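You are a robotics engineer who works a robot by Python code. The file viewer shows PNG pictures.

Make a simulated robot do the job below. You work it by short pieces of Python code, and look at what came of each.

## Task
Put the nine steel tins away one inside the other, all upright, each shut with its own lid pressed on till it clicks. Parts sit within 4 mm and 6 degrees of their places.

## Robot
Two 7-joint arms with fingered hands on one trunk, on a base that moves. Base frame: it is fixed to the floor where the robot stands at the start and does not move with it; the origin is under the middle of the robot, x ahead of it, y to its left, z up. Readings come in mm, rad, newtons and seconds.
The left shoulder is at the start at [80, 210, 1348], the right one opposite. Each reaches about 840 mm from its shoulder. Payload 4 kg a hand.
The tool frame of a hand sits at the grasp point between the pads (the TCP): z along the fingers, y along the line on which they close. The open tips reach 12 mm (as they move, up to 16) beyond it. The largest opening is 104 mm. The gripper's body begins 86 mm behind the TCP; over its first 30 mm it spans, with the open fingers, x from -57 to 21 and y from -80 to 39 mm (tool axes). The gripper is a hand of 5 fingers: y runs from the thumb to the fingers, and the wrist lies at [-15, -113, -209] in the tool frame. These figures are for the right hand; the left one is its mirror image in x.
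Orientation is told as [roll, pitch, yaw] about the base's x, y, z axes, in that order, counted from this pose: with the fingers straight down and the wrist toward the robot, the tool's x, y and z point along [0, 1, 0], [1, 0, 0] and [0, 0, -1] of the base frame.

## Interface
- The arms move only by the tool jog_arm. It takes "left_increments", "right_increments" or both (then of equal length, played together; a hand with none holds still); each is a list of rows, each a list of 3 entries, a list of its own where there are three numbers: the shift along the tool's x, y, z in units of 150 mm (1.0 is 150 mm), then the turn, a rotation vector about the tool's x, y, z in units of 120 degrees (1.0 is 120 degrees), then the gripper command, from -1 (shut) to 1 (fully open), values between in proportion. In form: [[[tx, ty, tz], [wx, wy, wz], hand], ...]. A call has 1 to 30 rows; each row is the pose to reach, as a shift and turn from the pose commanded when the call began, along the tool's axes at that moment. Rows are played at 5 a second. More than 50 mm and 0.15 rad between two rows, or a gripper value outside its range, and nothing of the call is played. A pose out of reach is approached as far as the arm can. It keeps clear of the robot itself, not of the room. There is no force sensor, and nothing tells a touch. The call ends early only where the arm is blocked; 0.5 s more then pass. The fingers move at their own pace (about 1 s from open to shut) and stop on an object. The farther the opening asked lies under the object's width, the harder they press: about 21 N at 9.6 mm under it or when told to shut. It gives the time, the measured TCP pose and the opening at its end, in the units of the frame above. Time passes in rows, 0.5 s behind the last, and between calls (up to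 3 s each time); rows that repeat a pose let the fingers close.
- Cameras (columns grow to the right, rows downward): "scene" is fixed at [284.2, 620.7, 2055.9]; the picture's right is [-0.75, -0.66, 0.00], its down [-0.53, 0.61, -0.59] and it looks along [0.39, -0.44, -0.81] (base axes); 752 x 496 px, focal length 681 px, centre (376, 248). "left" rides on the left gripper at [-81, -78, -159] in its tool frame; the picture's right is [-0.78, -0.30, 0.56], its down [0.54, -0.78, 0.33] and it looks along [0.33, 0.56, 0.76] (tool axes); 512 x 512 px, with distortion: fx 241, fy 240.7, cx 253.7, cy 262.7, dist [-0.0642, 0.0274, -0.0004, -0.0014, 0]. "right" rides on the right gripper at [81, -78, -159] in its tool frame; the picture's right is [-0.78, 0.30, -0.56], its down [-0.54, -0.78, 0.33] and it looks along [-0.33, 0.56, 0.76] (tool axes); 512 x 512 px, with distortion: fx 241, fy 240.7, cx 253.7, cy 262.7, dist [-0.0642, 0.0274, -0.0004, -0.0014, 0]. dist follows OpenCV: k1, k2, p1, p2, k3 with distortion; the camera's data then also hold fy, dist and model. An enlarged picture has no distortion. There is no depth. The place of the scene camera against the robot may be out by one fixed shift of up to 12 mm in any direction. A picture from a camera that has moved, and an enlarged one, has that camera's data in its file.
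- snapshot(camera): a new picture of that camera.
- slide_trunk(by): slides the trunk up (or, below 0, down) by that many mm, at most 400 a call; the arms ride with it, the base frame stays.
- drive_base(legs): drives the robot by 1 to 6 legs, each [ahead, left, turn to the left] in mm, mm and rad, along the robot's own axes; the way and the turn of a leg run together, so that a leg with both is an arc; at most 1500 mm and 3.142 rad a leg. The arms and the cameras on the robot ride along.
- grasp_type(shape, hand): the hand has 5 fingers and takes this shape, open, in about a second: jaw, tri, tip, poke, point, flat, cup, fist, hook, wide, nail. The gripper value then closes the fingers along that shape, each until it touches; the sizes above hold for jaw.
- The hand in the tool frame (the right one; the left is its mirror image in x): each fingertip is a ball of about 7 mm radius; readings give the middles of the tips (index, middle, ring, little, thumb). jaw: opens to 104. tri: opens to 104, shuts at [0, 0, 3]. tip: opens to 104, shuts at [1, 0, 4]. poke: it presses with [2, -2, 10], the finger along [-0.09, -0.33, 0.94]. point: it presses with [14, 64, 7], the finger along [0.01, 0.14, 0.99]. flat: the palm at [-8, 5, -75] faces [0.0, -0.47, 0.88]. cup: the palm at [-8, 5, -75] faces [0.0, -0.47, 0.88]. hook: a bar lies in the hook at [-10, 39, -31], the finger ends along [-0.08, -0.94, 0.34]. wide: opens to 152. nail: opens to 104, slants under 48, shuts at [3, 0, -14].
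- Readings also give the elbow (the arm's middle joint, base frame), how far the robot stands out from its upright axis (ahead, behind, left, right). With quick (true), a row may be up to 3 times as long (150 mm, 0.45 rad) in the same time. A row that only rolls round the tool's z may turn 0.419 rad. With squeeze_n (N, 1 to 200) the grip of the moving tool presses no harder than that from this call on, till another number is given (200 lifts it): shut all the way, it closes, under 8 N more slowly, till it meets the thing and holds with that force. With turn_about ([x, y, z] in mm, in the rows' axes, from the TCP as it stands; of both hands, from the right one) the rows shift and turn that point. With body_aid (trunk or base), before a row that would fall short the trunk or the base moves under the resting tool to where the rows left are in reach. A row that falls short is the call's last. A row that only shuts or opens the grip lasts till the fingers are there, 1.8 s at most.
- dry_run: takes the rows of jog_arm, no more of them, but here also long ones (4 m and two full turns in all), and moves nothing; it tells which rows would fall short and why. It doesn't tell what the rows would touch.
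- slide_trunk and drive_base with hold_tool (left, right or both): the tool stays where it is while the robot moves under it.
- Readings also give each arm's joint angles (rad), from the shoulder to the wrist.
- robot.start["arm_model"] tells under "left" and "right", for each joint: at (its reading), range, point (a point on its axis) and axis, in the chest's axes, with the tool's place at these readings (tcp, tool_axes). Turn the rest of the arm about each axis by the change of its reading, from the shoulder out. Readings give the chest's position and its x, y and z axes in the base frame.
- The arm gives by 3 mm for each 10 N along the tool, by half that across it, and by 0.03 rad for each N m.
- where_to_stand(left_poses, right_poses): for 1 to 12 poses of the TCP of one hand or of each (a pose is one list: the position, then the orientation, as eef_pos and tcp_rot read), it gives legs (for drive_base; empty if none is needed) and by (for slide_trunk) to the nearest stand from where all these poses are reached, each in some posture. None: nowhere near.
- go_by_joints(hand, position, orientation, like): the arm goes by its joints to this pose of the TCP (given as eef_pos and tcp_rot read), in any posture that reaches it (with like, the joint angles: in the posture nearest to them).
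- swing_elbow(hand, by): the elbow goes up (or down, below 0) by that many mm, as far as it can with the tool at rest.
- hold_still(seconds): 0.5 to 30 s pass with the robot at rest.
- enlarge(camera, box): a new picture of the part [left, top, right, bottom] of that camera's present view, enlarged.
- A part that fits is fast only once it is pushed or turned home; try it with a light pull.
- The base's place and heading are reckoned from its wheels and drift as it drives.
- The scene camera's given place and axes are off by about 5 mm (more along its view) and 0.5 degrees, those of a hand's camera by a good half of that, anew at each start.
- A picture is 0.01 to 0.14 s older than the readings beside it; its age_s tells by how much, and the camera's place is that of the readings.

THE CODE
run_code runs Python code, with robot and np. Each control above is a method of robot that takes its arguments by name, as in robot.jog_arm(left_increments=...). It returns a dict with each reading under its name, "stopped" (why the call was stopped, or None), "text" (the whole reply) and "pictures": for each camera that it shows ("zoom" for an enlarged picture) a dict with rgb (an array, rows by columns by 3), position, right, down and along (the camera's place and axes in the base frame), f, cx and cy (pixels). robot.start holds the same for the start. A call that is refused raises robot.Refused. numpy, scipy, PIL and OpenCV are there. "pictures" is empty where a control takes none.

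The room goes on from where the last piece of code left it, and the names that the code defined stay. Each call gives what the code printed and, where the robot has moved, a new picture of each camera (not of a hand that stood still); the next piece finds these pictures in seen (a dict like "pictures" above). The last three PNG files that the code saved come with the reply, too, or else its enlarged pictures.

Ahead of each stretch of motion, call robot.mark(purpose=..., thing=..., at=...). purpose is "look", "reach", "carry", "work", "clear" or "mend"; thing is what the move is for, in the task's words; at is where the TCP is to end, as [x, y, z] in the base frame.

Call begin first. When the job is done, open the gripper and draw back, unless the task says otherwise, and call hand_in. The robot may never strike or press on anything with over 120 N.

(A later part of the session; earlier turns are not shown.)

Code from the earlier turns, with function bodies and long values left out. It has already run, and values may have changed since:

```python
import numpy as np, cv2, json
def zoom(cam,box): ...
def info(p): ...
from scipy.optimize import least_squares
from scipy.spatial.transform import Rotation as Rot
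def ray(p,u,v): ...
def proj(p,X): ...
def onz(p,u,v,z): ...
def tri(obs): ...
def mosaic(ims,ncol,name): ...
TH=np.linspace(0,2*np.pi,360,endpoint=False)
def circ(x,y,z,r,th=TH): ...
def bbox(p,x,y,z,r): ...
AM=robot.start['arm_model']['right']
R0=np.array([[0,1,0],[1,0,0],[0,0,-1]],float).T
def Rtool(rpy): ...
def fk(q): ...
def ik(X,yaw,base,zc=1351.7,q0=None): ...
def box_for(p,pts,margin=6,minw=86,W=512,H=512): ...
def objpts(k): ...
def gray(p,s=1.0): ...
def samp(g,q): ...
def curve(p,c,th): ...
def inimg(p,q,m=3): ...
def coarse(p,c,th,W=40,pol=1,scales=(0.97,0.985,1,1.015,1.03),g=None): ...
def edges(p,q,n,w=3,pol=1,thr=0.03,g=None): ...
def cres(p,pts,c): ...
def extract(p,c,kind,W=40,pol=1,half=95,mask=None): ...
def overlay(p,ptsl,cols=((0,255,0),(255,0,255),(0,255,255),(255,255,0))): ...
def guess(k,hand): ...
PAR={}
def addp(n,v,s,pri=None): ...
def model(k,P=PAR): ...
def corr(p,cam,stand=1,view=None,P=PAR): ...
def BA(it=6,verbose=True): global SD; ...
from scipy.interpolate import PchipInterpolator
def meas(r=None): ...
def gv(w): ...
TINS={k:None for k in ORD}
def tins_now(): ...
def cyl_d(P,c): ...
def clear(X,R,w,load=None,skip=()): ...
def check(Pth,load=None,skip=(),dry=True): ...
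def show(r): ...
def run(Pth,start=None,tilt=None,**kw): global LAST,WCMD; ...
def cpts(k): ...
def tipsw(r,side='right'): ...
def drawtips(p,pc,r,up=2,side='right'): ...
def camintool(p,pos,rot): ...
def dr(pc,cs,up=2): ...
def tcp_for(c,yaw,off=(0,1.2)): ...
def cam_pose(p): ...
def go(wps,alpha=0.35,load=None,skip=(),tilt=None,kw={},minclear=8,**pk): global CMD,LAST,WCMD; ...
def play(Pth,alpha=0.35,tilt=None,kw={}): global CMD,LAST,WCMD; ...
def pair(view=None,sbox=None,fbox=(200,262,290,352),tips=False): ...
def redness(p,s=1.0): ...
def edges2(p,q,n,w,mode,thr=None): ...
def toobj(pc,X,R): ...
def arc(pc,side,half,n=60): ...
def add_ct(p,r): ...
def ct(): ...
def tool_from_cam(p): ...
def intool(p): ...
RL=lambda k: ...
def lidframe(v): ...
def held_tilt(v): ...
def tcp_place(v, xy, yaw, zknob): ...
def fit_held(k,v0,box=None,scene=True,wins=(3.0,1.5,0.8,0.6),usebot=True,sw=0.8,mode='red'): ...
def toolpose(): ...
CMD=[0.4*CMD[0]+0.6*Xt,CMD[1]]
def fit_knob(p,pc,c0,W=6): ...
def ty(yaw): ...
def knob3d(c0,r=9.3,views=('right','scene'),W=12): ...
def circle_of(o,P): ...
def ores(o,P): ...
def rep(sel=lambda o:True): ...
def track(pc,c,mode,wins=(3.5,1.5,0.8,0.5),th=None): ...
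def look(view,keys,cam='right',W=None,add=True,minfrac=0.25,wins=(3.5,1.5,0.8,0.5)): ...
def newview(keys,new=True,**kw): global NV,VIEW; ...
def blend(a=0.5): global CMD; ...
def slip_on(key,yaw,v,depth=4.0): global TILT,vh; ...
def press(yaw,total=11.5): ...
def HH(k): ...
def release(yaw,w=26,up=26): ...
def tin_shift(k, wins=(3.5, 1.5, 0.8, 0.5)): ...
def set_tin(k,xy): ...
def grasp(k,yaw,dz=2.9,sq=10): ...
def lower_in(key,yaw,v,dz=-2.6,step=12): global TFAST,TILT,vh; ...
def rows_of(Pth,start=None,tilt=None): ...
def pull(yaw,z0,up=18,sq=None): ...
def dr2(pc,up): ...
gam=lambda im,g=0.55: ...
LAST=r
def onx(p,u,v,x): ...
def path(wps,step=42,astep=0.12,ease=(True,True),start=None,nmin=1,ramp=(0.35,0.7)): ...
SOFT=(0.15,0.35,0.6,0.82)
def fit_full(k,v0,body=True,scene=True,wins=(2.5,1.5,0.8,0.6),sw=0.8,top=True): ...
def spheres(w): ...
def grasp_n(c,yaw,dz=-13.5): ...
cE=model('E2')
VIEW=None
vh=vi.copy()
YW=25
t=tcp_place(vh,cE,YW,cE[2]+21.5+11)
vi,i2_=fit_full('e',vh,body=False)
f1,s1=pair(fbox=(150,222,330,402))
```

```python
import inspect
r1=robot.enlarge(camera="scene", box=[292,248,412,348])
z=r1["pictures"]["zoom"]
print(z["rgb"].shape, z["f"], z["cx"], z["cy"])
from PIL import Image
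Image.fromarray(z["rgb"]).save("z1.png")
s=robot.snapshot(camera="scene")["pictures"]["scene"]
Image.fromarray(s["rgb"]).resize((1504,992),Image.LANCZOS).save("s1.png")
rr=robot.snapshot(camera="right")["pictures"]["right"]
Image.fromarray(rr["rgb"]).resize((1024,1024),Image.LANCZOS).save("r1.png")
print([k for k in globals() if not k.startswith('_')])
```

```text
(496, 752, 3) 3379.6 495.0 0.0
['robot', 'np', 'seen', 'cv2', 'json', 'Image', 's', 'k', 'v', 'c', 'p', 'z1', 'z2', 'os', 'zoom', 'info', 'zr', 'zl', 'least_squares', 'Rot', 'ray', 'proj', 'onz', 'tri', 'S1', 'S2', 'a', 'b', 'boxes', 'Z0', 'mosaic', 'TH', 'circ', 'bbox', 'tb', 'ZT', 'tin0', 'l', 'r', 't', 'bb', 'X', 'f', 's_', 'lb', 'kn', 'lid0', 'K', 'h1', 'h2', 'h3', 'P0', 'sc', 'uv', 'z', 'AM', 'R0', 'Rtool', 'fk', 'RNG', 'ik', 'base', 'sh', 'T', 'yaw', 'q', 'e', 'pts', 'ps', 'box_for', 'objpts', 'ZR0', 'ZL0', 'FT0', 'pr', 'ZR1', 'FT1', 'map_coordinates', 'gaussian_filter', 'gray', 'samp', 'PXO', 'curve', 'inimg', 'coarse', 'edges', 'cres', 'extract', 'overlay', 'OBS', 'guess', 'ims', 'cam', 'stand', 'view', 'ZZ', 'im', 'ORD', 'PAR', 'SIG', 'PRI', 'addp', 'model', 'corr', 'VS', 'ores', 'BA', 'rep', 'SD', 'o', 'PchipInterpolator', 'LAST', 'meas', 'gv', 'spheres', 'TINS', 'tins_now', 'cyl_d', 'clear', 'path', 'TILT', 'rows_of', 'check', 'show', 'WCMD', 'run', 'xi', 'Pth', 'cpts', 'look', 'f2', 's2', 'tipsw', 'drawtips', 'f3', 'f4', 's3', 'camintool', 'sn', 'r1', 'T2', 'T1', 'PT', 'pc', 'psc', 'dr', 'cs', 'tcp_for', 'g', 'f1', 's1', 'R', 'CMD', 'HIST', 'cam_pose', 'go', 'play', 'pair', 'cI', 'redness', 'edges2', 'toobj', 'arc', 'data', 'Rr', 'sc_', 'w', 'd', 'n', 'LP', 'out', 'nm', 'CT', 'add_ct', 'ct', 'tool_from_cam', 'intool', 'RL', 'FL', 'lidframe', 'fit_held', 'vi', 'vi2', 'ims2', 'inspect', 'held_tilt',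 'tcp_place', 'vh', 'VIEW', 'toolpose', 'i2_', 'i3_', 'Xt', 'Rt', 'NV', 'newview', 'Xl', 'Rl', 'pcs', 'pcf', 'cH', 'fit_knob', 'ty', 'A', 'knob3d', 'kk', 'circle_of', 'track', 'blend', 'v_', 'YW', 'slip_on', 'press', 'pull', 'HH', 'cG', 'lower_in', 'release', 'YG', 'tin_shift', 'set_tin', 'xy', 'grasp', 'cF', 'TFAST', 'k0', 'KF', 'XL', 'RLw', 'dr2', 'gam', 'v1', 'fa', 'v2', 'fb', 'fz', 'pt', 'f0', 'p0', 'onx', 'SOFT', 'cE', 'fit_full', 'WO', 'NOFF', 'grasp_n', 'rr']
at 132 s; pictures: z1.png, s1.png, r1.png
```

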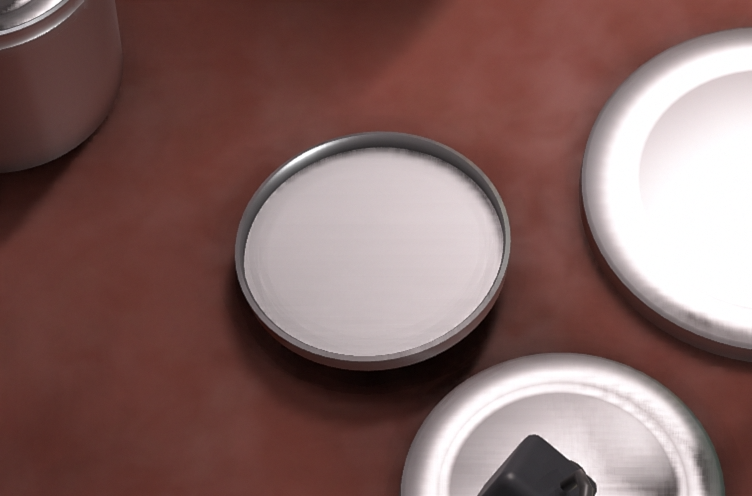

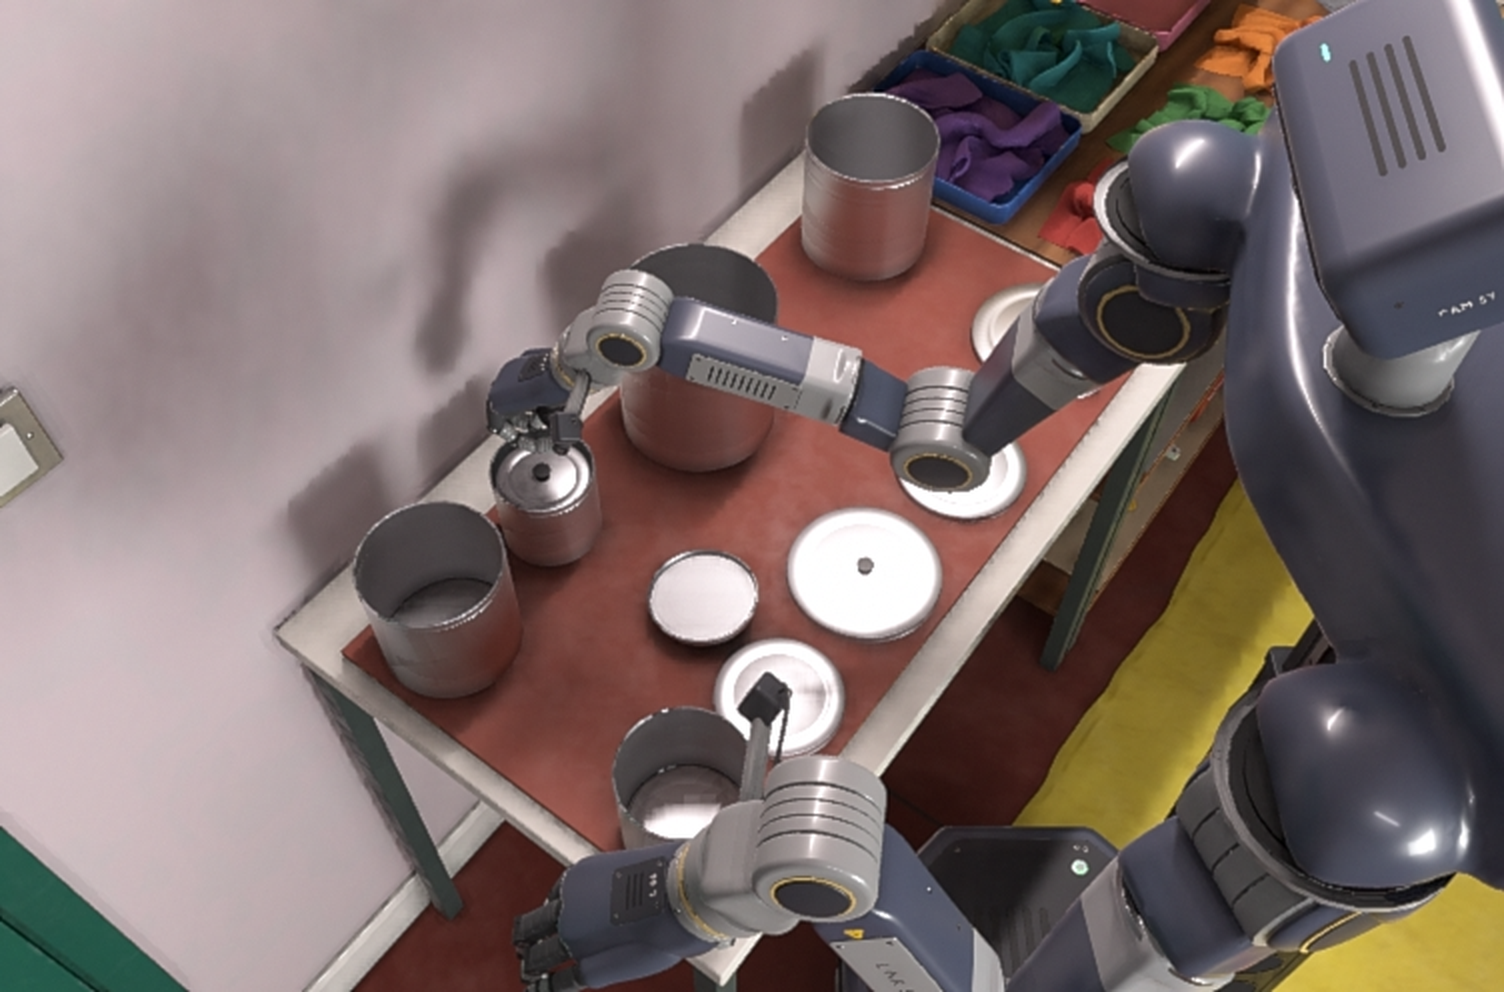

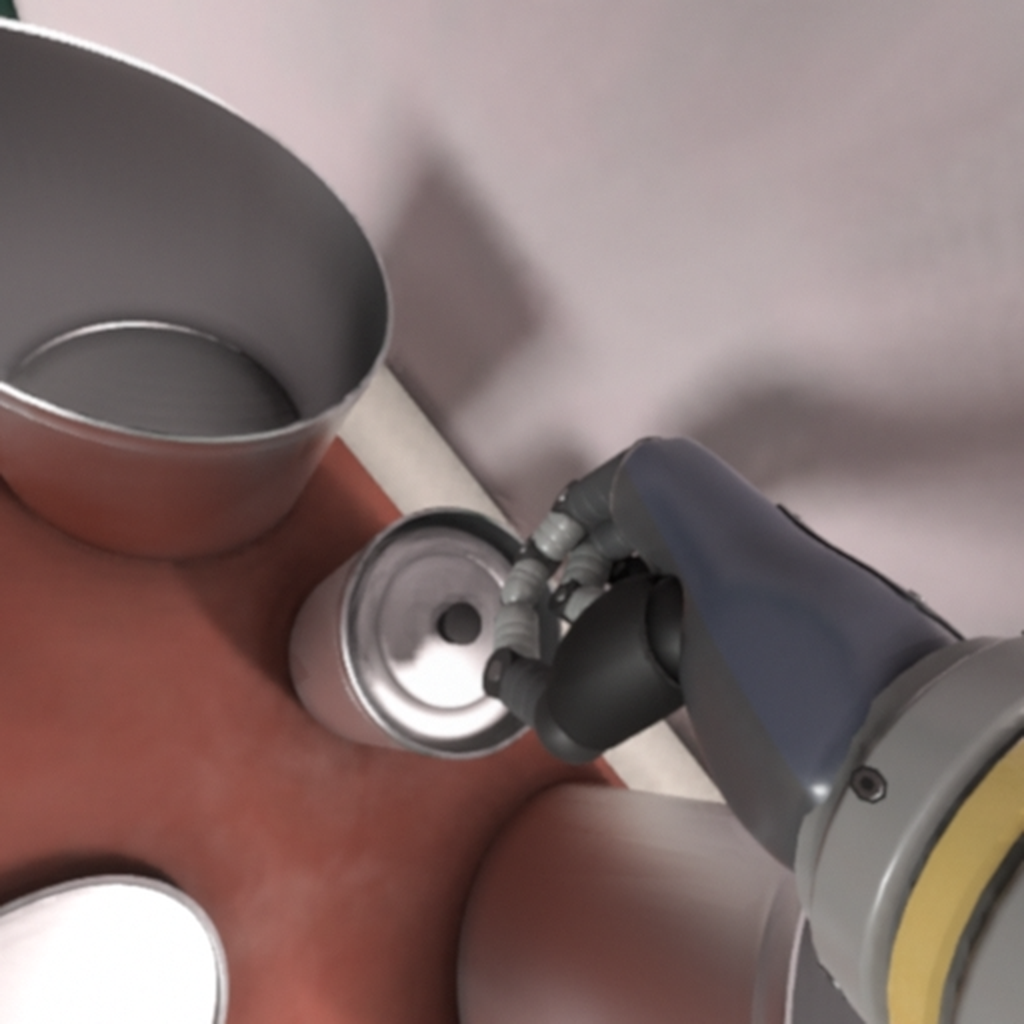

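```python
sl=robot.snapshot(camera="left")["pictures"]["left"]
print(proj(sl,[[790,75,845]]), proj(seen['right'],[[790,75,845]]))
zs=zoom('scene',[318,270,386,328]); 
zr=zoom('right',[0,396,126,512])
ims=[zs['rgb'],zr['rgb'],sl['rgb']]
mosaic(ims,2,'m1.png')
print(LAST['text'])
print(PAR['geo'], TINS, robot.start.keys())
```

```text
[[943.14851698 175.89756854]] [[ -8.64005521 599.35740396]]
time_s: 132.1
left_eef_pos: [526.3, 447.1, 1155.4]
left_tcp_rot: [0.001, 0.001, 0.724]
left_width: 103.9
left_shape: jaw
left_fingertips: [[-6.8, 58.5, 3.3], [10.9, 58.4, 4.4], [27.7, 59.6, 0.3], [43.2, 58.0, -18.2], [-0.3, -59.4, 1.9]]
left_joint angles: [0.351, 0.602, -0.358, 2.11, 0.213, -2.012, 0.175]
left_elbow: [301.8, 340.7, 1093.1]
right_eef_pos: [991.6, 122.0, 957.0]
right_tcp_rot: [-0.011, 0.028, 0.437]
right_width: 0.0
right_shape: nail
right_fingertips: [[3.3, 5.7, -13.4], [-8.7, -3.8, -46.8], [-24.9, -6.8, -56.6], [-35.9, -8.4, -61.5], [2.0, -6.3, -15.4]]
right_joint angles: [0.473, 0.541, -0.291, 1.285, 0.08, -1.185, 0.099]
right_elbow: [651.6, -81.8, 1081.6]
right joints allow a turn about the tool's z of: [1.745, -1.571]
trunk travel left (down, up): [-723.0, 117.0]
robot x, y, heading: [319.1, -5.4, 0.722]
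stands out: [647.0, 270.0, 322.0, 416.0]
chest position: [322.0, -7.4, 1349.9]
chest axes: [[0.7501, 0.6613, -0.0037], [-0.6613, 0.7501, 0.0026], [0.0045, 0.0005, 1.0]]
[854.60923342  19.52125851  18.06964044   8.43626363 851.07033593   9.30952966] {'E': 'E2', 'D': None, 'C': None, 'B': None, 'A': None} dict_keys(['stopped', 'text', 'time_s', 'left_eef_pos', 'left_tcp_rot', 'left_width', 'left_shape', 'left_fingertips', 'left_joint angles', 'left_elbow', 'right_eef_pos', 'right_tcp_rot', 'right_width', 'right_shape', 'right_fingertips', 'right_joint angles', 'right_elbow', 'trunk travel left (down, up)', 'robot x, y, heading', 'stands out', 'chest position', 'chest axes', 'pictures', 'arm_model'])
at 132 s; pictures: m1.png
```

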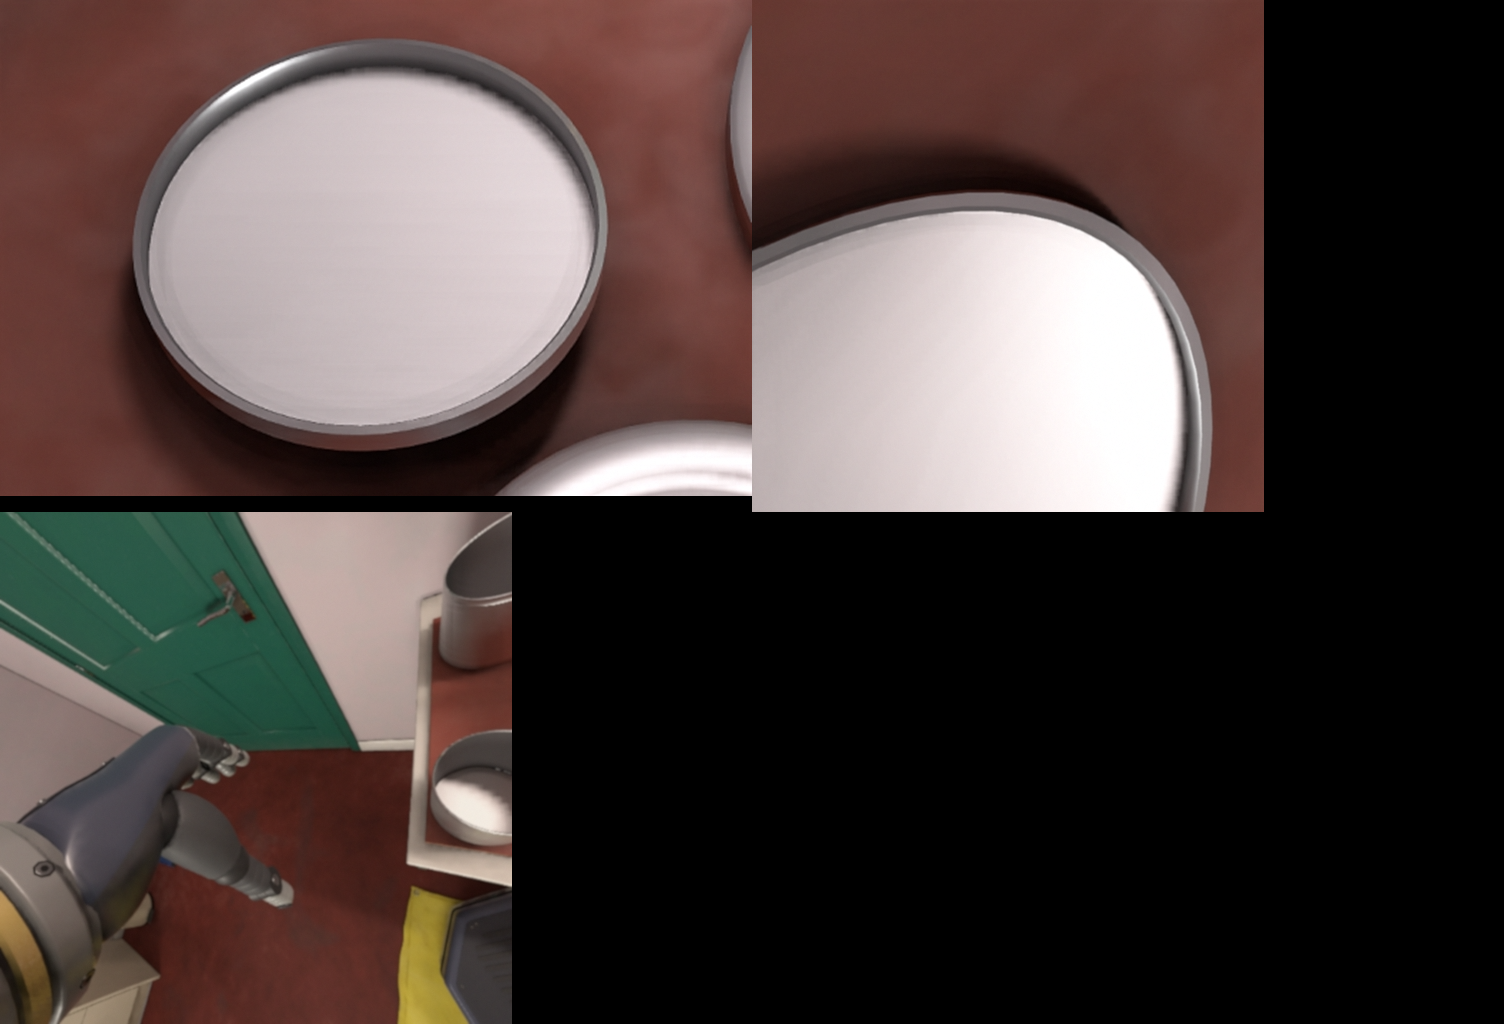

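```python
def fit_circle3(views,v0,Ro,wins=(8,4,2,1,0.6),prior=(0.01,0.01,0.05,0.2,0.2),Ri=None):
    v=np.array(v0,float)
    def fr(v): return v[:3],Rot.from_rotvec([v[3],v[4],0]).as_matrix()
    for wm in wins:
        E=[]
        for pc0 in views:
            pc=toobj(pc0,*fr(v)); s=pc['f']/np.linalg.norm(pc['position']); w=max(2.5,wm*s)
            q,n=curve(pc,(0,0,0,Ro),TH[::2]); E.append((edges2(pc,q,n,w,'red'),s))
        def f(v_):
            out=[(v_-v0)*prior]
            for pc0,(a,s) in zip(views,E):
                if len(a)>3: out.append(cres(toobj(pc0,*fr(v_)),a,(0,0,0,Ro))/s)
            e=np.concatenate(out); c=0.2*wm
            return np.sign(e)*c*np.sqrt(np.log1p((e/c)**2))
        v=least_squares(f,v,x_scale=[1,1,1,.02,.02]).x
    ims=[]
    for pc0,(a,s) in zip(views,E):
        pc=toobj(pc0,*fr(v)); e=cres(pc,a,(0,0,0,Ro))/s; print(len(a),(np.abs(e)<0.4).sum(),np.median(np.abs(e)).round(2))
        ims.append(overlay(pc,[a,proj(pc,circ(0,0,0,Ro,TH[::6]))]))
    print(v[:3].round(1),'normal',np.degrees(fr(v)[1][:2,2]).round(1))
    return v,ims
pcs=corr(zs,'scene'); pcr=corr(zr,'right',1,VIEW)
c0=onz(pcs,371,237,851); print(c0)
v,ims=fit_circle3([pcs],np.r_[c0,0,0],57.2)
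v,ims=fit_circle3([pcs,pcr],v,57.2,wins=(12,8,4,2,1,0.6))
mosaic(ims,2,'m1.png'); vE=v
```

```text
[799.41743727  91.02803039 851.        ]
180 180 0.06
[797.3  93.5 858.7] normal [4.5 0.6]
150 128 0.1
55 52 0.1
[801.   90.4 850.8] normal [4.8 1.5]
at 132 s; pictures: m1.png
```

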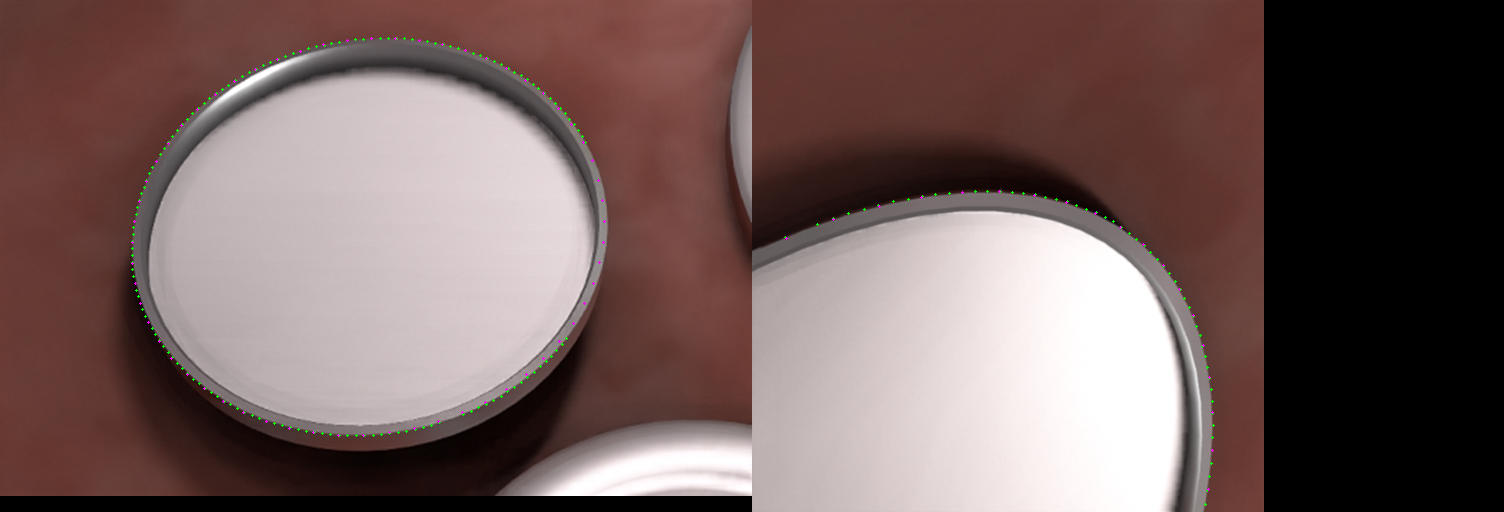

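```python
AL=robot.start['arm_model']['left']
for k in AL: print(k,np.round(AL[k],3).tolist())
print(np.round(AM['range'],2).tolist())
print(PAR['left'],PAR['right'],PAR['scene'])
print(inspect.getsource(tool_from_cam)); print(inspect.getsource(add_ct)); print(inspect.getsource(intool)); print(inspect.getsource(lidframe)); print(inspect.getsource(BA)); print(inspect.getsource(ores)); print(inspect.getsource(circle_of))
print(SOFT, R0)
```

```text
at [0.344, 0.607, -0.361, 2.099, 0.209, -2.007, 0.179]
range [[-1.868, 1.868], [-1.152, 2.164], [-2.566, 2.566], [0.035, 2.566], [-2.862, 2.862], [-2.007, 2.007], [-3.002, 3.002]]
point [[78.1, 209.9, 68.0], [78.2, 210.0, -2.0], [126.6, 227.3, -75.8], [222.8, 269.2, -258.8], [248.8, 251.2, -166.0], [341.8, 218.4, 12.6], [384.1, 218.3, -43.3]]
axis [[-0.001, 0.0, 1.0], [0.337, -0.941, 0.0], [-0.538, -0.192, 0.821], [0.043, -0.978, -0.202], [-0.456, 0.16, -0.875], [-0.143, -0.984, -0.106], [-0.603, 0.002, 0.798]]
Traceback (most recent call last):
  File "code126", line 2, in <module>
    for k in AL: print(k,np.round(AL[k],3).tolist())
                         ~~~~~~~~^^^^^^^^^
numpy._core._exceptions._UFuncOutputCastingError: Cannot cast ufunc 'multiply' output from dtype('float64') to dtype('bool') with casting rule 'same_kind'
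at 132 s; pictures: none, as the robot has not moved
```

```python
from scipy.spatial.transform import Slerp
AMS={'left':AL,'right':AM}
def fkg(side,q):
    A_=AMS[side]; R=np.eye(3);t=np.zeros(3);pts=[]
    for i in range(7):
        p=np.array(A_['point'][i]);a=np.array(A_['axis'][i]);a=a/np.linalg.norm(a)
        pts.append(R@p+t); Ri=Rot.from_rotvec(a*(q[i]-A_['at'][i])).as_matrix(); t=t+R@(p-Ri@p);R=R@Ri
    return R@np.array(A_['tcp'])+t,R@np.array(A_['tool_axes']).T,np.array(pts)
def ikg(side,X,R,q0):
    Rb=np.array(LAST['chest axes']).T; tb=np.array(LAST['chest position']); G=np.array(AMS[side]['range'])
    Xc=Rb.T@(np.array(X)-tb); Rc=Rb.T@R
    def f(q):
        p,R_,_=fkg(side,q); return np.r_[p-Xc,200*Rot.from_matrix(R_@Rc.T).as_rotvec(),0.5*(q-q0)]
    s=least_squares(f,np.clip(q0,G[:,0]+1e-3,G[:,1]-1e-3),bounds=(G[:,0],G[:,1]))
    return s.x,np.linalg.norm(s.fun[:6]),fkg(side,s.x)[2]@Rb.T+tb,np.minimum(s.x-G[:,0],G[:,1]-s.x).min()
def pose(side,r=None):
    r=r or LAST; return np.array(r[side+'_eef_pos'],float),Rtool(r[side+'_tcp_rot'])
def sph(side,w):
    h=w/2+7
    S=[(x,h,0,10) for x in (6,-11,-28)]+[(-43,h,-19,9)]+[(x,h*0.6+26,-30,11) for x in (6,-11,-28,-43)]+[(x,h*0.25+28,-60,13) for x in (6,-14,-43)]+\
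      [(0,-h,0,11),(0,-h*0.7-26,-25,12),(0,-h*0.3-48,-52,15),(0,-58,-80,21),(-42,20,-95,18),(3,20,-95,18),(-40,-20,-115,22),(3,-20,-115,22),(-15,-68,-150,45),(-15,-113,-209,58),(86,-86,-170,30)]
    S=np.array(S,float)
    if side=='left': S[:,0]*=-1
    return S
def body(side,X,R,w,pts):
    S=sph(side,w); B=[np.c_[S[:,:3]@R.T+X,S[:,3]]]
    for a,b,r_ in ((pts[1],pts[3],62),(pts[3],pts[5],55)):
        B.append(np.c_[a+np.linspace(0,1,7)[:,None]*(b-a),np.full(7,r_)])
    return np.concatenate(B)
def env_d(B,skip=()):
    best=(1e9,None)
    for k,c in tins_now().items():
        if k in skip: continue
        d=cyl_d(B[:,:3],c)-B[:,3]; j=d.argmin()
        if d[j]<best[0]: best=(round(d[j]),k,int(j))
    return best
def arm_d(B1,B2):
    D=np.linalg.norm(B1[:,None,:3]-B2[None,:,:3],axis=2)-B1[:,None,3]-B2[None,:,3]; i,j=np.unravel_index(D.argmin(),D.shape); return round(D[i,j]),int(i),int(j)
def Rzy(z,yh):
    z=np.array(z,float)/np.linalg.norm(z); y=np.array(yh,float); y=y-z*(y@z); y/=np.linalg.norm(y); return np.c_[np.cross(y,z),y,z]
def azel(az,el): az,el=np.radians([az,el]); return np.array([np.cos(az)*np.cos(el),np.sin(az)*np.cos(el),np.sin(el)])
qL=np.array(LAST['left_joint angles']); qR=np.array(LAST['right_joint angles'])
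for yw in (10,20,30):
    q,e,pts,m=ikg('left',[801,90,847],Rtool([0,0,np.radians(yw)]),qL); print(yw,q.round(2),round(e,1),round(m,2),pts[3].round(),pts[5].round())
qP=ikg('left',[801,90,847],Rtool([0,0,np.radians(20)]),qL)[0]
for H in ([780,110,1040],[780,110,1090],[760,150,1100]):
  for az,el in ((-50,35),(-50,50),(-50,65),(-70,50)):
    n=azel(az,el)
    RL_=Rzy(n,azel(az+75,-10)); RR_=Rzy(-n,azel(az+100,0))
    q=qP.copy(); sl_=Slerp([0,1],Rot.from_matrix([Rtool([0,0,np.radians(20)]),RL_]))
    for t in np.linspace(0.1,1,10): q,e,pts,m=ikg('left',np.array([801,90,847])*(1-t)**2+np.array(H)*(1-(1-t)**2),sl_(t).as_matrix(),q)
    q2,e2,pts2,m2=ikg('right',np.array(H)+20*n,RR_,qR)
    B1=body('left',np.array(H),RL_,115,pts); B2=body('right',np.array(H)+20*n,RR_,26,pts2)
    print(H,az,el,'L',q.round(1),round(e),round(m,2),pts[3].round(),pts[5].round(),env_d(B1),'| R',q2.round(1),round(e2),round(m2,2),pts2[3].round(),env_d(B2),arm_d(B1,B2))
```

```text
10 [-0.72  0.69 -0.64  0.74 -0.07 -0.84  0.83] 0.0 0.71 [ 420.  214. 1106.] [ 687.   85. 1056.]
20 [-0.78  0.73 -0.65  0.69 -0.15 -0.93  1.07] 0.0 0.65 [ 429.  204. 1113.] [ 689.   65. 1056.]
30 [-0.84  0.78 -0.65  0.6  -0.19 -1.01  1.28] 0.0 0.57 [ 440.  191. 1122.] [ 695.   46. 1056.]
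[780, 110, 1040] -50 35 L [-0.9  0.3  0.2  0.8  2.9 -0.8 -0.8] 0 0.0 [ 300.  188. 1054.] [576. 177. 935.] (1, 'D', 20) | R [ 0.7  0.1 -0.   1.7  1.2 -1.7 -0.2] 0 0.33 [ 542. -113. 1047.] (78, 'A', 17) (21, 1, 2)
[780, 110, 1040] -50 50 L [-1.   0.5  0.3  0.4  2.9 -1.2 -0.7] 0 0.0 [ 356.  166. 1073.] [597. 153. 893.] (-3, 'D', 21) | R [ 0.7  0.2 -0.1  1.9  1.  -1.7 -0.2] 0 0.33 [ 545. -114. 1047.] (113, 'A', 17) (20, 1, 2)
[780, 110, 1040] -50 65 L [-0.9  0.7  0.4  0.   2.9 -1.5 -0.7] 18 0.0 [ 404.  156. 1099.] [606. 123. 879.] (-18, 'D', 21) | R [ 0.6  0.2 -0.2  2.   0.7 -1.7 -0.2] 0 0.33 [ 548. -114. 1048.] (145, 'A', 10) (20, 1, 2)
[780, 110, 1040] -70 50 L [-0.7  0.6  0.2  0.2  2.5 -1.4 -0.4] 0 0.15 [ 397.  197. 1091.] [623. 213. 893.] (-52, 'D', 20) | R [ 0.7 -0.1 -0.1  2.1  0.8 -1.4 -0. ] 0 0.47 [ 473. -116. 1050.] (115, 'A', 15) (20, 1, 2)
[780, 110, 1090] -50 35 L [-0.9  0.2  0.1  1.1  2.9 -0.6 -0.7] 0 0.0 [ 283.  194. 1051.] [576. 177. 985.] (10, 'D', 20) | R [ 0.7  0.2  0.   1.8  1.2 -1.7 -0. ] 0 0.26 [ 565. -113. 1050.] (119, 'A', 17) (21, 1, 2)
[780, 110, 1090] -50 50 L [-1.1  0.4  0.4  0.8  2.9 -1.  -0.7] 0 0.0 [ 321.  162. 1061.] [597. 153. 943.] (13, 'D', 20) | R [ 0.7  0.3 -0.1  2.   1.  -1.8 -0.1] 0 0.23 [ 577. -113. 1052.] (154, 'A', 15) (20, 1, 2)
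[780, 110, 1090] -50 65 L [-1.   0.6  0.5  0.3  2.9 -1.4 -0.6] 0 0.0 [ 387.  145. 1091.] [625. 120. 909.] (2, 'D', 21) | R [ 0.6  0.3 -0.2  2.1  0.8 -1.8 -0.1] 0 0.2 [ 590. -111. 1055.] (168, 'A', 3) (20, 1, 2)
[780, 110, 1090] -70 50 L [-0.8  0.4  0.1  0.6  2.5 -1.1 -0.2] 0 0.32 [ 350.  195. 1068.] [623. 213. 943.] (-52, 'D', 20) | R [ 0.7  0.  -0.1  2.2  0.8 -1.6  0.2] 0 0.37 [ 511. -115. 1047.] (147, 'A', 7) (20, 1, 2)
[760, 150, 1100] -50 35 L [-0.5  0.1 -0.2  1.2  2.7 -0.6 -0.5] 0 0.12 [ 261.  209. 1048.] [556. 217. 995.] (4, 'D', 20) | R [ 0.7  0.2 -0.1  1.9  1.1 -1.6  0.1] 0 0.36 [ 554. -112. 1048.] (150, 'A', 17) (21, 1, 2)
[760, 150, 1100] -50 50 L [-1.   0.3  0.3  0.9  2.9 -0.9 -0.6] 0 0.0 [ 294.  183. 1053.] [577. 193. 953.] (-12, 'D', 20) | R [ 0.6  0.2 -0.1  2.   0.9 -1.7  0.1] 0 0.31 [ 573. -110. 1051.] (184, 'C', 7) (20, 1, 2)
[760, 150, 1100] -50 65 L [-1.1  0.4  0.5  0.6  2.9 -1.3 -0.5] 0 0.0 [ 345.  155. 1070.] [605. 160. 919.] (4, 'D', 20) | R [ 0.5  0.3 -0.2  2.1  0.7 -1.8  0.1] 0 0.25 [ 595. -104. 1056.] (192, 'D', 0) (20, 1, 2)
[760, 150, 1100] -70 50 L [-0.6  0.4  0.1  0.8  2.5 -1.1 -0.1] 0 0.37 [ 325.  210. 1059.] [603. 253. 953.] (-57, 'D', 20) | R [ 0.6  0.  -0.2  2.2  0.6 -1.5  0.3] 0 0.32 [ 511. -118. 1047.] (186, 'A', 10) (20, 1, 2)
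at 132 s; pictures: none, as the robot has not moved
```

```python
import time
XP=np.array([801,90,847.]); RP=Rtool([0,0,np.radians(20)])
def lpath(H,RH,n=8,lift=70):
    sl_=Slerp([0,1],Rot.from_matrix([RP,RH])); out=[]
    for t in np.linspace(0,1,n+1)[1:]:
        X=XP+(H-XP)*[t,t,0]; X[2]=XP[2]+lift+(H[2]-XP[2]-lift)*(1-(1-t)**1.6); out.append((X,sl_(t).as_matrix()))
    return out
def evalH(H,az,el,roll,rr,verbose=False):
    H=np.array(H,float); n=azel(az,el); side=azel(az+90,0); dn=azel(az,el-90)
    RL_=Rzy(n,side*np.cos(np.radians(roll))+dn*np.sin(np.radians(roll)))
    RR_=Rzy(-n,side*np.cos(np.radians(rr))-dn*np.sin(np.radians(rr)))
    q=qP.copy(); dmin=1e9; mm=9; zmin=1e9
    for X,R in lpath(H,RL_):
        q,e,pts,m=ikg('left',X,R,q); B1=body('left',X,R,115,pts); dmin=min(dmin,env_d(B1)[0]); mm=min(mm,m-e*0.05)
    q2,e2,pts2,m2=ikg('right',H,RR_,qR); q3,e3,pts3,m3=ikg('right',H+110*n,RR_,q2)
    B2=body('right',H+20*n,RR_,26,pts2)
    ang=np.degrees(Rot.from_matrix(RL_@RP.T).magnitude())
    print(H,az,el,roll,rr,'turn',round(ang),'L',q.round(1),round(mm,2),pts[5].round(),dmin,'| R',round(m2-e2*.05,2),round(m3-e3*.05,2),pts2[3].round(),env_d(B2)[0],arm_d(B1,B2)[0])
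    return RL_,RR_
t0=time.time()
for H in ([800,30,1060],[820,0,1080],[800,60,1100]):
  for az,el in ((-55,30),(-55,42),(-70,35)):
    for roll in (20,55):
        evalH(H,az,el,roll,15)
print(time.time()-t0)
```

```text
[ 800.   30. 1060.] -55 30 20 15 turn 123 L [-1.1  0.3  0.3  0.9  2.7 -0.6 -0.7] 0.17 [597. 125. 977.] 34 | R 0.15 -0.0 [ 551. -115. 1048.] 58 18
[ 800.   30. 1060.] -55 30 55 15 turn 132 L [-0.8  0.3  0.   1.1  1.8 -0.5  0.8] 0.86 [ 608.  169. 1028.] 34 | R 0.15 -0.0 [ 551. -115. 1048.] 58 17
[ 800.   30. 1060.] -55 42 20 15 turn 134 L [-1.1  0.5  0.3  0.6  2.8 -0.9 -0.7] 0.04 [610. 107. 938.] 17 | R 0.16 -0.0 [ 551. -116. 1048.] 76 18
[ 800.   30. 1060.] -55 42 55 15 turn 141 L [-1.   0.4  0.2  0.9  2.2 -0.7  0.4] 0.66 [615. 159. 983.] 9 | R 0.16 -0.0 [ 551. -116. 1048.] 76 17
[ 800.   30. 1060.] -70 35 20 15 turn 126 L [-0.9  0.5  0.2  0.7  2.4 -0.9 -0.3] 0.5 [631. 166. 960.] -8 | R 0.36 0.06 [ 496. -107. 1047.] 66 18
[ 800.   30. 1060.] -70 35 55 15 turn 132 L [-0.8  0.5  0.2  0.8  1.7 -1.   0.7] 0.8 [ 652.  210. 1009.] -1 | R 0.36 0.06 [ 496. -107. 1047.] 66 17
[ 820.    0. 1080.] -55 30 20 15 turn 123 L [-1.3  0.4  0.5  0.9  2.6 -0.6 -0.6] 0.28 [617.  95. 997.] 57 | R 0.05 -0.0 [ 584. -121. 1054.] 61 18
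[ 820.    0. 1080.] -55 30 55 15 turn 132 L [-0.9  0.4  0.1  1.1  1.7 -0.5  0.9] 0.86 [ 628.  139. 1048.] 53 | R 0.05 -0.0 [ 584. -121. 1054.] 61 17
[ 820.    0. 1080.] -55 42 20 15 turn 134 L [-1.2  0.5  0.5  0.6  2.7 -0.9 -0.7] 0.13 [630.  77. 958.] 44 | R 0.06 -0.0 [ 585. -123. 1054.] 69 18
[ 820.    0. 1080.] -55 42 55 15 turn 141 L [-1.1  0.4  0.3  0.9  2.2 -0.7  0.4] 0.71 [ 635.  129. 1003.] 40 | R 0.06 -0.0 [ 585. -123. 1054.] 69 17
[ 820.    0. 1080.] -70 35 20 15 turn 126 L [-1.   0.5  0.3  0.7  2.3 -0.8 -0.3] 0.53 [651. 136. 980.] 24 | R 0.25 -0.0 [ 533. -113. 1047.] 64 18
[ 820.    0. 1080.] -70 35 55 15 turn 132 L [-0.9  0.5  0.2  0.8  1.7 -0.9  0.7] 0.77 [ 672.  180. 1029.] 28 | R 0.25 -0.0 [ 533. -113. 1047.] 64 17
[ 800.   60. 1100.] -55 30 20 15 turn 123 L [-1.   0.3  0.2  1.1  2.5 -0.5 -0.4] 0.32 [ 597.  155. 1017.] 36 | R 0.21 -0.0 [ 558. -115. 1049.] 100 18
[ 800.   60. 1100.] -55 30 55 15 turn 132 L [-0.7  0.3 -0.   1.3  1.6 -0.6  1.1] 0.84 [ 608.  199. 1068.] 60 | R 0.21 -0.0 [ 558. -115. 1049.] 100 17
[ 800.   60. 1100.] -55 42 20 15 turn 134 L [-1.1  0.4  0.3  0.9  2.8 -0.8 -0.6] 0.08 [610. 137. 978.] 20 | R 0.19 -0.0 [ 566. -116. 1050.] 119 18
[ 800.   60. 1100.] -55 42 55 15 turn 141 L [-0.9  0.3  0.1  1.1  2.  -0.7  0.6] 0.83 [ 615.  189. 1023.] 19 | R 0.19 -0.0 [ 566. -116. 1050.] 119 17
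[ 800.   60. 1100.] -70 35 20 15 turn 126 L [-0.8  0.4  0.1  0.9  2.3 -0.8 -0.1] 0.61 [ 631.  196. 1000.] -6 | R 0.41 0.1 [ 505. -110. 1047.] 109 18
[ 800.   60. 1100.] -70 35 55 15 turn 132 L [-0.7  0.5  0.2  1.   1.6 -1.   0.9] 0.79 [ 652.  240. 1049.] 39 | R 0.41 0.1 [ 505. -110. 1047.] 109 17
13.316454648971558
at 132 s; pictures: none, as the robot has not moved
```

```python
def gpath(start,wps,n=None,step=42,astep=0.125,ramp=(0.35,0.7),ease=(True,True)):
    X0,Rs,w0=start; W=np.array([[*X0,0,0,0,w0]]+[[*X,*Rot.from_matrix(R@Rs.T).as_rotvec(),w] for X,R,w in wps],float)
    def ds(W):
        Q=Rot.from_rotvec(W[:,3:6]); return np.maximum(np.linalg.norm(np.diff(W[:,:3],axis=0),axis=1),(Q[1:]*Q[:-1].inv()).magnitude()/astep*step)+1e-6
    s=np.r_[0,np.cumsum(ds(W))]; f=PchipInterpolator(s,W) if len(W)>2 else (lambda t:W[0]+np.outer(t/s[-1],W[1]-W[0]))
    D=f(np.linspace(0,s[-1],500)); L=np.r_[0,np.cumsum(ds(D))]; m=n or 1
    while True:
        v=np.ones(m)
        for j,a in enumerate(ramp):
            if ease[0] and j<m: v[j]=min(v[j],a)
            if ease[1] and j<m: v[m-1-j]=min(v[m-1-j],a)
        if v.sum()*step>=L[-1]: break
        m+=1
    t=np.cumsum(v)/v.sum()*L[-1]; P=np.array([np.interp(t,L,D[:,j]) for j in range(7)]).T
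    w=w0; wf=P[-1,6]
    for i in range(len(P)):
        if abs(wf-w)>1e-6 and abs(P[i,6]-wf)<3.5: w=wf if abs(P[i,6]-w)>=3.5 or i==len(P)-1 else w
        elif abs(P[i,6]-w)>=3.5: w=P[i,6]
        P[i,6]=w
    return [(p[:3],Rot.from_rotvec(p[3:6]).as_matrix()@Rs,p[6]) for p in P]
WMAX={'left':104,'right':104}
def grows(side,start,P):
    X,R=start[:2]
    return [[[float(a) for a in R.T@(x-X)/150],[float(a) for a in Rot.from_matrix(R.T@r).as_rotvec()/np.radians(120)],float(np.clip(2*w/WMAX[side]-1,-1,1))] for x,r,w in P]
def sim2(PL,PR,ql,qr,skip=(),verbose=False):
    n=max(len(PL),len(PR)); out=[]
    for i in range(n):
        a=PL[min(i,len(PL)-1)]; b=PR[min(i,len(PR)-1)]
        if i<len(PL): ql,e1,p1,m1=ikg('left',a[0],a[1],ql); B1=body('left',*a,p1)
        if i<len(PR): qr,e2,p2,m2=ikg('right',b[0],b[1],qr); B2=body('right',*b,p2)
        out.append((i,arm_d(B1,B2),env_d(B1,skip),env_d(B2,skip),round(m1-e1*.05,2),round(m2-e2*.05,2)))
        if verbose: print(out[-1],a[0].round(),b[0].round())
    print(n,'rows; arms',min((o[1],o[0]) for o in out),'L',min((o[2],o[0]) for o in out),'R',min((o[3],o[0]) for o in out),'joint margins',min(o[4] for o in out),min(o[5] for o in out))
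    return ql,qr
for rr in (15,35,55): evalH([800,50,1085],-62,33,55,rr)
HH0=np.array([800,50,1085.]); nH=azel(-62,33); RLH,RRH=evalH(HH0,-62,33,55,35)
SL=(*pose('left'),152); SR=(CMD[0],CMD[1],104)
XW=HH0+60*nH+[45,-75,15]
PL1=gpath(SL,[(np.array([690,240,1090.]),Rtool([0,0,np.radians(30)]),146),(np.array([795,98,950.]),RP,138),(np.array([801,90,895.]),RP,134)])
RM=Slerp([0,1],Rot.from_matrix([SR[1],RRH]))(0.3).as_matrix()
PR1=gpath(SR,[(np.array([965,85,1050.]),RM,80),(XW,RRH,26)])
ql,qr=sim2(PL1,PR1,qL,qR,verbose=True)
RM=Slerp([0,1],Rot.from_matrix([RP,RLH]))
PL3=gpath((XP,RP,115),[(XP+[0,0,40],RM(0.03).as_matrix(),115),(np.array([801,75,1010.]),RM(0.45).as_matrix(),115),(HH0,RLH,115)])
PR3=gpath((XW,RRH,26),[(HH0+50*nH,RRH,26)],n=9); PR3=[(XW,RRH,26)]*(len(PL3)-9)+PR3
ql,qr=sim2(PL3,PR3,ql,qr,verbose=True)
```

```text
[ 800.   50. 1085.] -62 33 55 15 turn 132 L [-0.8  0.4  0.1  1.1  1.7 -0.8  0.9] 0.84 [ 628.  209. 1042.] 32 | R 0.28 0.03 [ 530. -112. 1047.] 90 17
[ 800.   50. 1085.] -62 33 55 35 turn 132 L [-0.8  0.4  0.1  1.1  1.7 -0.8  0.9] 0.84 [ 628.  209. 1042.] 32 | R 0.21 -0.0 [ 548. -114. 1048.] 91 24
[ 800.   50. 1085.] -62 33 55 55 turn 132 L [-0.8  0.4  0.1  1.1  1.7 -0.8  0.9] 0.84 [ 628.  209. 1042.] 32 | R 0.08 -0.0 [ 575. -114. 1052.] 62 34
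[ 800.   50. 1085.] -62 33 55 35 turn 132 L [-0.8  0.4  0.1  1.1  1.7 -0.8  0.9] 0.84 [ 628.  209. 1042.] 32 | R 0.21 -0.0 [ 548. -114. 1048.] 91 24
(0, (296, 22, 22), (235, 'D', 11), (26, 'E', 1), np.float64(-0.0), np.float64(0.79)) [ 535.  436. 1155.] [990. 119. 969.]
(1, (296, 22, 22), (220, 'D', 11), (50, 'E', 2), np.float64(-0.0), np.float64(0.73)) [ 552.  415. 1152.] [984. 111. 995.]
(2, (283, 21, 23), (200, 'D', 11), (77, 'A', 12), np.float64(0.01), np.float64(0.65)) [ 577.  384. 1147.] [ 975.   99. 1027.]
(3, (256, 21, 23), (182, 'D', 11), (73, 'A', 11), np.float64(0.04), np.float64(0.57)) [ 601.  354. 1139.] [ 965.   85. 1050.]
(4, (231, 21, 24), (167, 'D', 11), (71, 'A', 11), np.float64(0.07), np.float64(0.5)) [ 625.  324. 1128.] [ 954.   69. 1068.]
(5, (206, 21, 24), (153, 'D', 11), (74, 'A', 11), np.float64(0.12), np.float64(0.42)) [ 649.  294. 1116.] [ 942.   50. 1085.]
(6, (184, 21, 24), (139, 'D', 11), (80, 'A', 11), np.float64(0.17), np.float64(0.33)) [ 671.  264. 1102.] [ 929.   31. 1100.]
(7, (165, 21, 25), (126, 'D', 11), (88, 'A', 11), np.float64(0.23), np.float64(0.23)) [ 694.  235. 1087.] [ 916.    9. 1113.]
(8, (146, 21, 25), (116, 'D', 11), (95, 'A', 11), np.float64(0.3), np.float64(0.13)) [ 715.  206. 1071.] [ 901.  -15. 1123.]
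(9, (131, 21, 25), (111, 'D', 11), (101, 'A', 2), np.float64(0.38), np.float64(0.03)) [ 736.  178. 1051.] [ 886.  -41. 1130.]
(10, (125, 21, 26), (102, 'C', 2), (102, 'A', 2), np.float64(0.47), np.float64(-0.0)) [ 756.  152. 1029.] [ 874.  -60. 1132.]
(11, (121, 21, 26), (90, 'C', 2), (102, 'A', 2), np.float64(0.57), np.float64(-0.0)) [ 774.  127. 1003.] [ 869.  -69. 1133.]
(12, (104, 21, 11), (73, 'E', 0), (102, 'A', 2), np.float64(0.68), np.float64(-0.0)) [788. 107. 973.] [ 869.  -69. 1133.]
(13, (90, 21, 11), (54, 'E', 0), (102, 'A', 2), np.float64(0.8), np.float64(-0.0)) [797.  95. 936.] [ 869.  -69. 1133.]
(14, (92, 21, 11), (54, 'E', 0), (102, 'A', 2), np.float64(0.88), np.float64(-0.0)) [800.  91. 909.] [ 869.  -69. 1133.]
(15, (96, 21, 11), (54, 'E', 0), (102, 'A', 2), np.float64(0.83), np.float64(-0.0)) [801.  90. 895.] [ 869.  -69. 1133.]
16 rows; arms ((90, 21, 11), 13) L ((54, 'E', 0), 13) R ((26, 'E', 1), 0) joint margins -0.0 -0.0
(0, (109, 21, 28), (62, 'E', 4), (102, 'A', 2), np.float64(0.72), np.float64(-0.0)) [801.  90. 861.] [ 869.  -69. 1133.]
(1, (99, 21, 11), (62, 'E', 4), (102, 'A', 2), np.float64(0.84), np.float64(-0.0)) [801.  90. 890.] [ 869.  -69. 1133.]
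(2, (97, 21, 11), (63, 'E', 4), (102, 'A', 2), np.float64(0.92), np.float64(-0.0)) [801.  89. 919.] [ 869.  -69. 1133.]
(3, (105, 21, 0), (65, 'E', 0), (102, 'A', 2), np.float64(0.89), np.float64(-0.0)) [801.  88. 940.] [ 869.  -69. 1133.]
(4, (116, 21, 0), (67, 'E', 0), (102, 'A', 2), np.float64(0.89), np.float64(-0.0)) [801.  86. 956.] [ 869.  -69. 1133.]
(5, (131, 21, 0), (70, 'E', 0), (102, 'A', 2), np.float64(0.89), np.float64(-0.0)) [801.  84. 970.] [ 869.  -69. 1133.]
(6, (149, 21, 0), (74, 'E', 0), (102, 'A', 2), np.float64(0.9), np.float64(-0.0)) [801.  81. 982.] [ 869.  -69. 1133.]
(7, (167, 21, 0), (79, 'E', 0), (102, 'A', 2), np.float64(0.91), np.float64(-0.0)) [801.  79. 992.] [ 869.  -69. 1133.]
(8, (175, 11, 11), (83, 'E', 0), (102, 'A', 2), np.float64(0.92), np.float64(-0.0)) [ 801.   77. 1002.] [ 869.  -69. 1133.]
(9, (168, 11, 11), (88, 'E', 0), (102, 'A', 2), np.float64(0.94), np.float64(-0.0)) [ 801.   75. 1012.] [ 869.  -69. 1133.]
(10, (162, 11, 11), (94, 'E', 0), (102, 'A', 2), np.float64(0.96), np.float64(-0.0)) [ 801.   72. 1022.] [ 869.  -69. 1133.]
(11, (158, 11, 11), (99, 'E', 0), (102, 'A', 2), np.float64(0.98), np.float64(-0.0)) [ 801.   70. 1032.] [ 869.  -69. 1133.]
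(12, (149, 11, 11), (98, 'D', 17), (101, 'A', 2), np.float64(1.01), np.float64(0.01)) [ 801.   68. 1041.] [ 866.  -65. 1132.]
(13, (138, 11, 11), (96, 'D', 17), (100, 'A', 2), np.float64(1.04), np.float64(0.02)) [ 801.   65. 1050.] [ 861.  -57. 1130.]
(14, (123, 11, 11), (95, 'D', 19), (97, 'A', 3), np.float64(1.07), np.float64(0.04)) [ 801.   63. 1058.] [ 854.  -46. 1127.]
(15, (108, 11, 0), (87, 'D', 19), (95, 'A', 3), np.float64(1.11), np.float64(0.06)) [ 801.   61. 1065.] [ 848.  -34. 1124.]
(16, (92, 0, 2), (76, 'D', 20), (95, 'A', 3), np.float64(1.11), np.float64(0.08)) [ 800.   58. 1072.] [ 841.  -22. 1121.]
(17, (74, 0, 2), (62, 'D', 20), (96, 'A', 3), np.float64(1.1), np.float64(0.1)) [ 800.   55. 1077.] [ 834.  -11. 1118.]
(18, (58, 0, 2), (47, 'D', 20), (98, 'A', 3), np.float64(1.08), np.float64(0.12)) [ 800.   53. 1082.] [ 827.    1. 1115.]
(19, (48, 0, 2), (37, 'D', 20), (101, 'A', 3), np.float64(1.06), np.float64(0.14)) [ 800.   51. 1084.] [ 822.    9. 1113.]
(20, (43, 0, 2), (32, 'D', 20), (103, 'A', 3), np.float64(1.05), np.float64(0.15)) [ 800.   50. 1085.] [ 820.   13. 1112.]
21 rows; arms ((43, 0, 2), 20) L ((32, 'D', 20), 20) R ((95, 'A', 3), 15) joint margins 0.72 -0.0
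at 132 s; pictures: none, as the robot has not moved
```

```python
RLH,RRH=evalH(HH0,-62,33,55,22)
XW=np.array([895,-35,1110.]); RW=Slerp([0,1],Rot.from_matrix([CMD[1],RRH]))(0.6).as_matrix()
SL=(*pose('left'),152); SR=(CMD[0],CMD[1],104)
def mk(SL,SR):
    PL1=gpath(SL,[(np.array([690,240,1090.]),Rtool([0,0,np.radians(30)]),148),(np.array([793,99,960.]),RP,140),(np.array([801,90,905.]),RP,136)])
    RM=Slerp([0,1],Rot.from_matrix([SR[1],RW]))(0.35).as_matrix()
    PR1=gpath(SR,[(np.array([970,90,1045.]),RM,80),(XW,RW,26)],n=11)
    return PL1,PR1
PL1,PR1=mk(SL,SR); ql,qr=sim2(PL1,PR1,qL,qR)
WMAX['left']=152
def pad(P,n): return P+[P[-1]]*(n-len(P))
n=max(len(PL1),len(PR1))
print(robot.dry_run(left_increments=grows('left',SL,pad(PL1,n)),right_increments=grows('right',SR,pad(PR1,n)))['text'])
RM=Slerp([0,1],Rot.from_matrix([RP,RLH]))
PL3=gpath((XP,RP,115),[(XP+[0,0,40],RM(0.03).as_matrix(),115),(np.array([801,75,1010.]),RM(0.45).as_matrix(),115),(HH0,RLH,115)])
PR3=gpath((XW,RW,26),[(HH0+45*nH,RRH,26)],n=9); PR3=[(XW,RW,26)]*(len(PL3)-9)+PR3
sim2(PL3,PR3,ql,qr)
A_=PL1[::3]+[(XP,RP,115)]+PL3[1::2]+[PL3[-1]]; B_=PR1[::3]+[PR1[-1]]; B_=pad(B_,len(A_)-5)+PR3[-9::2]
print(len(A_),robot.dry_run(left_increments=grows('left',SL,A_),right_increments=grows('right',SR,B_))['text'])
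```

```text
[ 800.   50. 1085.] -62 33 55 22 turn 132 L [-0.8  0.4  0.1  1.1  1.7 -0.8  0.9] 0.84 [ 628.  209. 1042.] 32 | R 0.26 0.02 [ 535. -113. 1047.] 93 19
16 rows; arms ((66, 21, 30), 14) L ((53, 'E', 0), 15) R ((22, 'E', 0), 0) joint margins -0.0 0.13
every row is in reach
left fingertips at the last pose, as now bent (base frame): [[855.0, 102.0, 902.0], [850.0, 119.0, 901.0], [846.0, 135.0, 905.0], [838.0, 148.0, 924.0], [743.0, 68.0, 903.0]]
right fingertips at the last pose, as now bent (base frame): [[899.0, -36.0, 1124.0], [907.0, -66.0, 1144.0], [916.0, -83.0, 1142.0], [923.0, -94.0, 1141.0], [891.0, -46.0, 1122.0]]
21 rows; arms ((36, 0, 2), 20) L ((32, 'D', 20), 20) R ((76, 'A', 2), 13) joint margins 0.72 0.12
18 every row is in reach
left fingertips at the last pose, as now bent (base frame): [[844.0, 43.0, 1050.0], [835.0, 31.0, 1041.0], [824.0, 23.0, 1030.0], [806.0, 27.0, 1015.0], [756.0, 55.0, 1126.0]]
right fingertips at the last pose, as now bent (base frame): [[824.0, 11.0, 1121.0], [838.0, -23.0, 1127.0], [849.0, -36.0, 1118.0], [857.0, -44.0, 1113.0], [817.0, 2.0, 1117.0]]
at 132 s; pictures: scene
```

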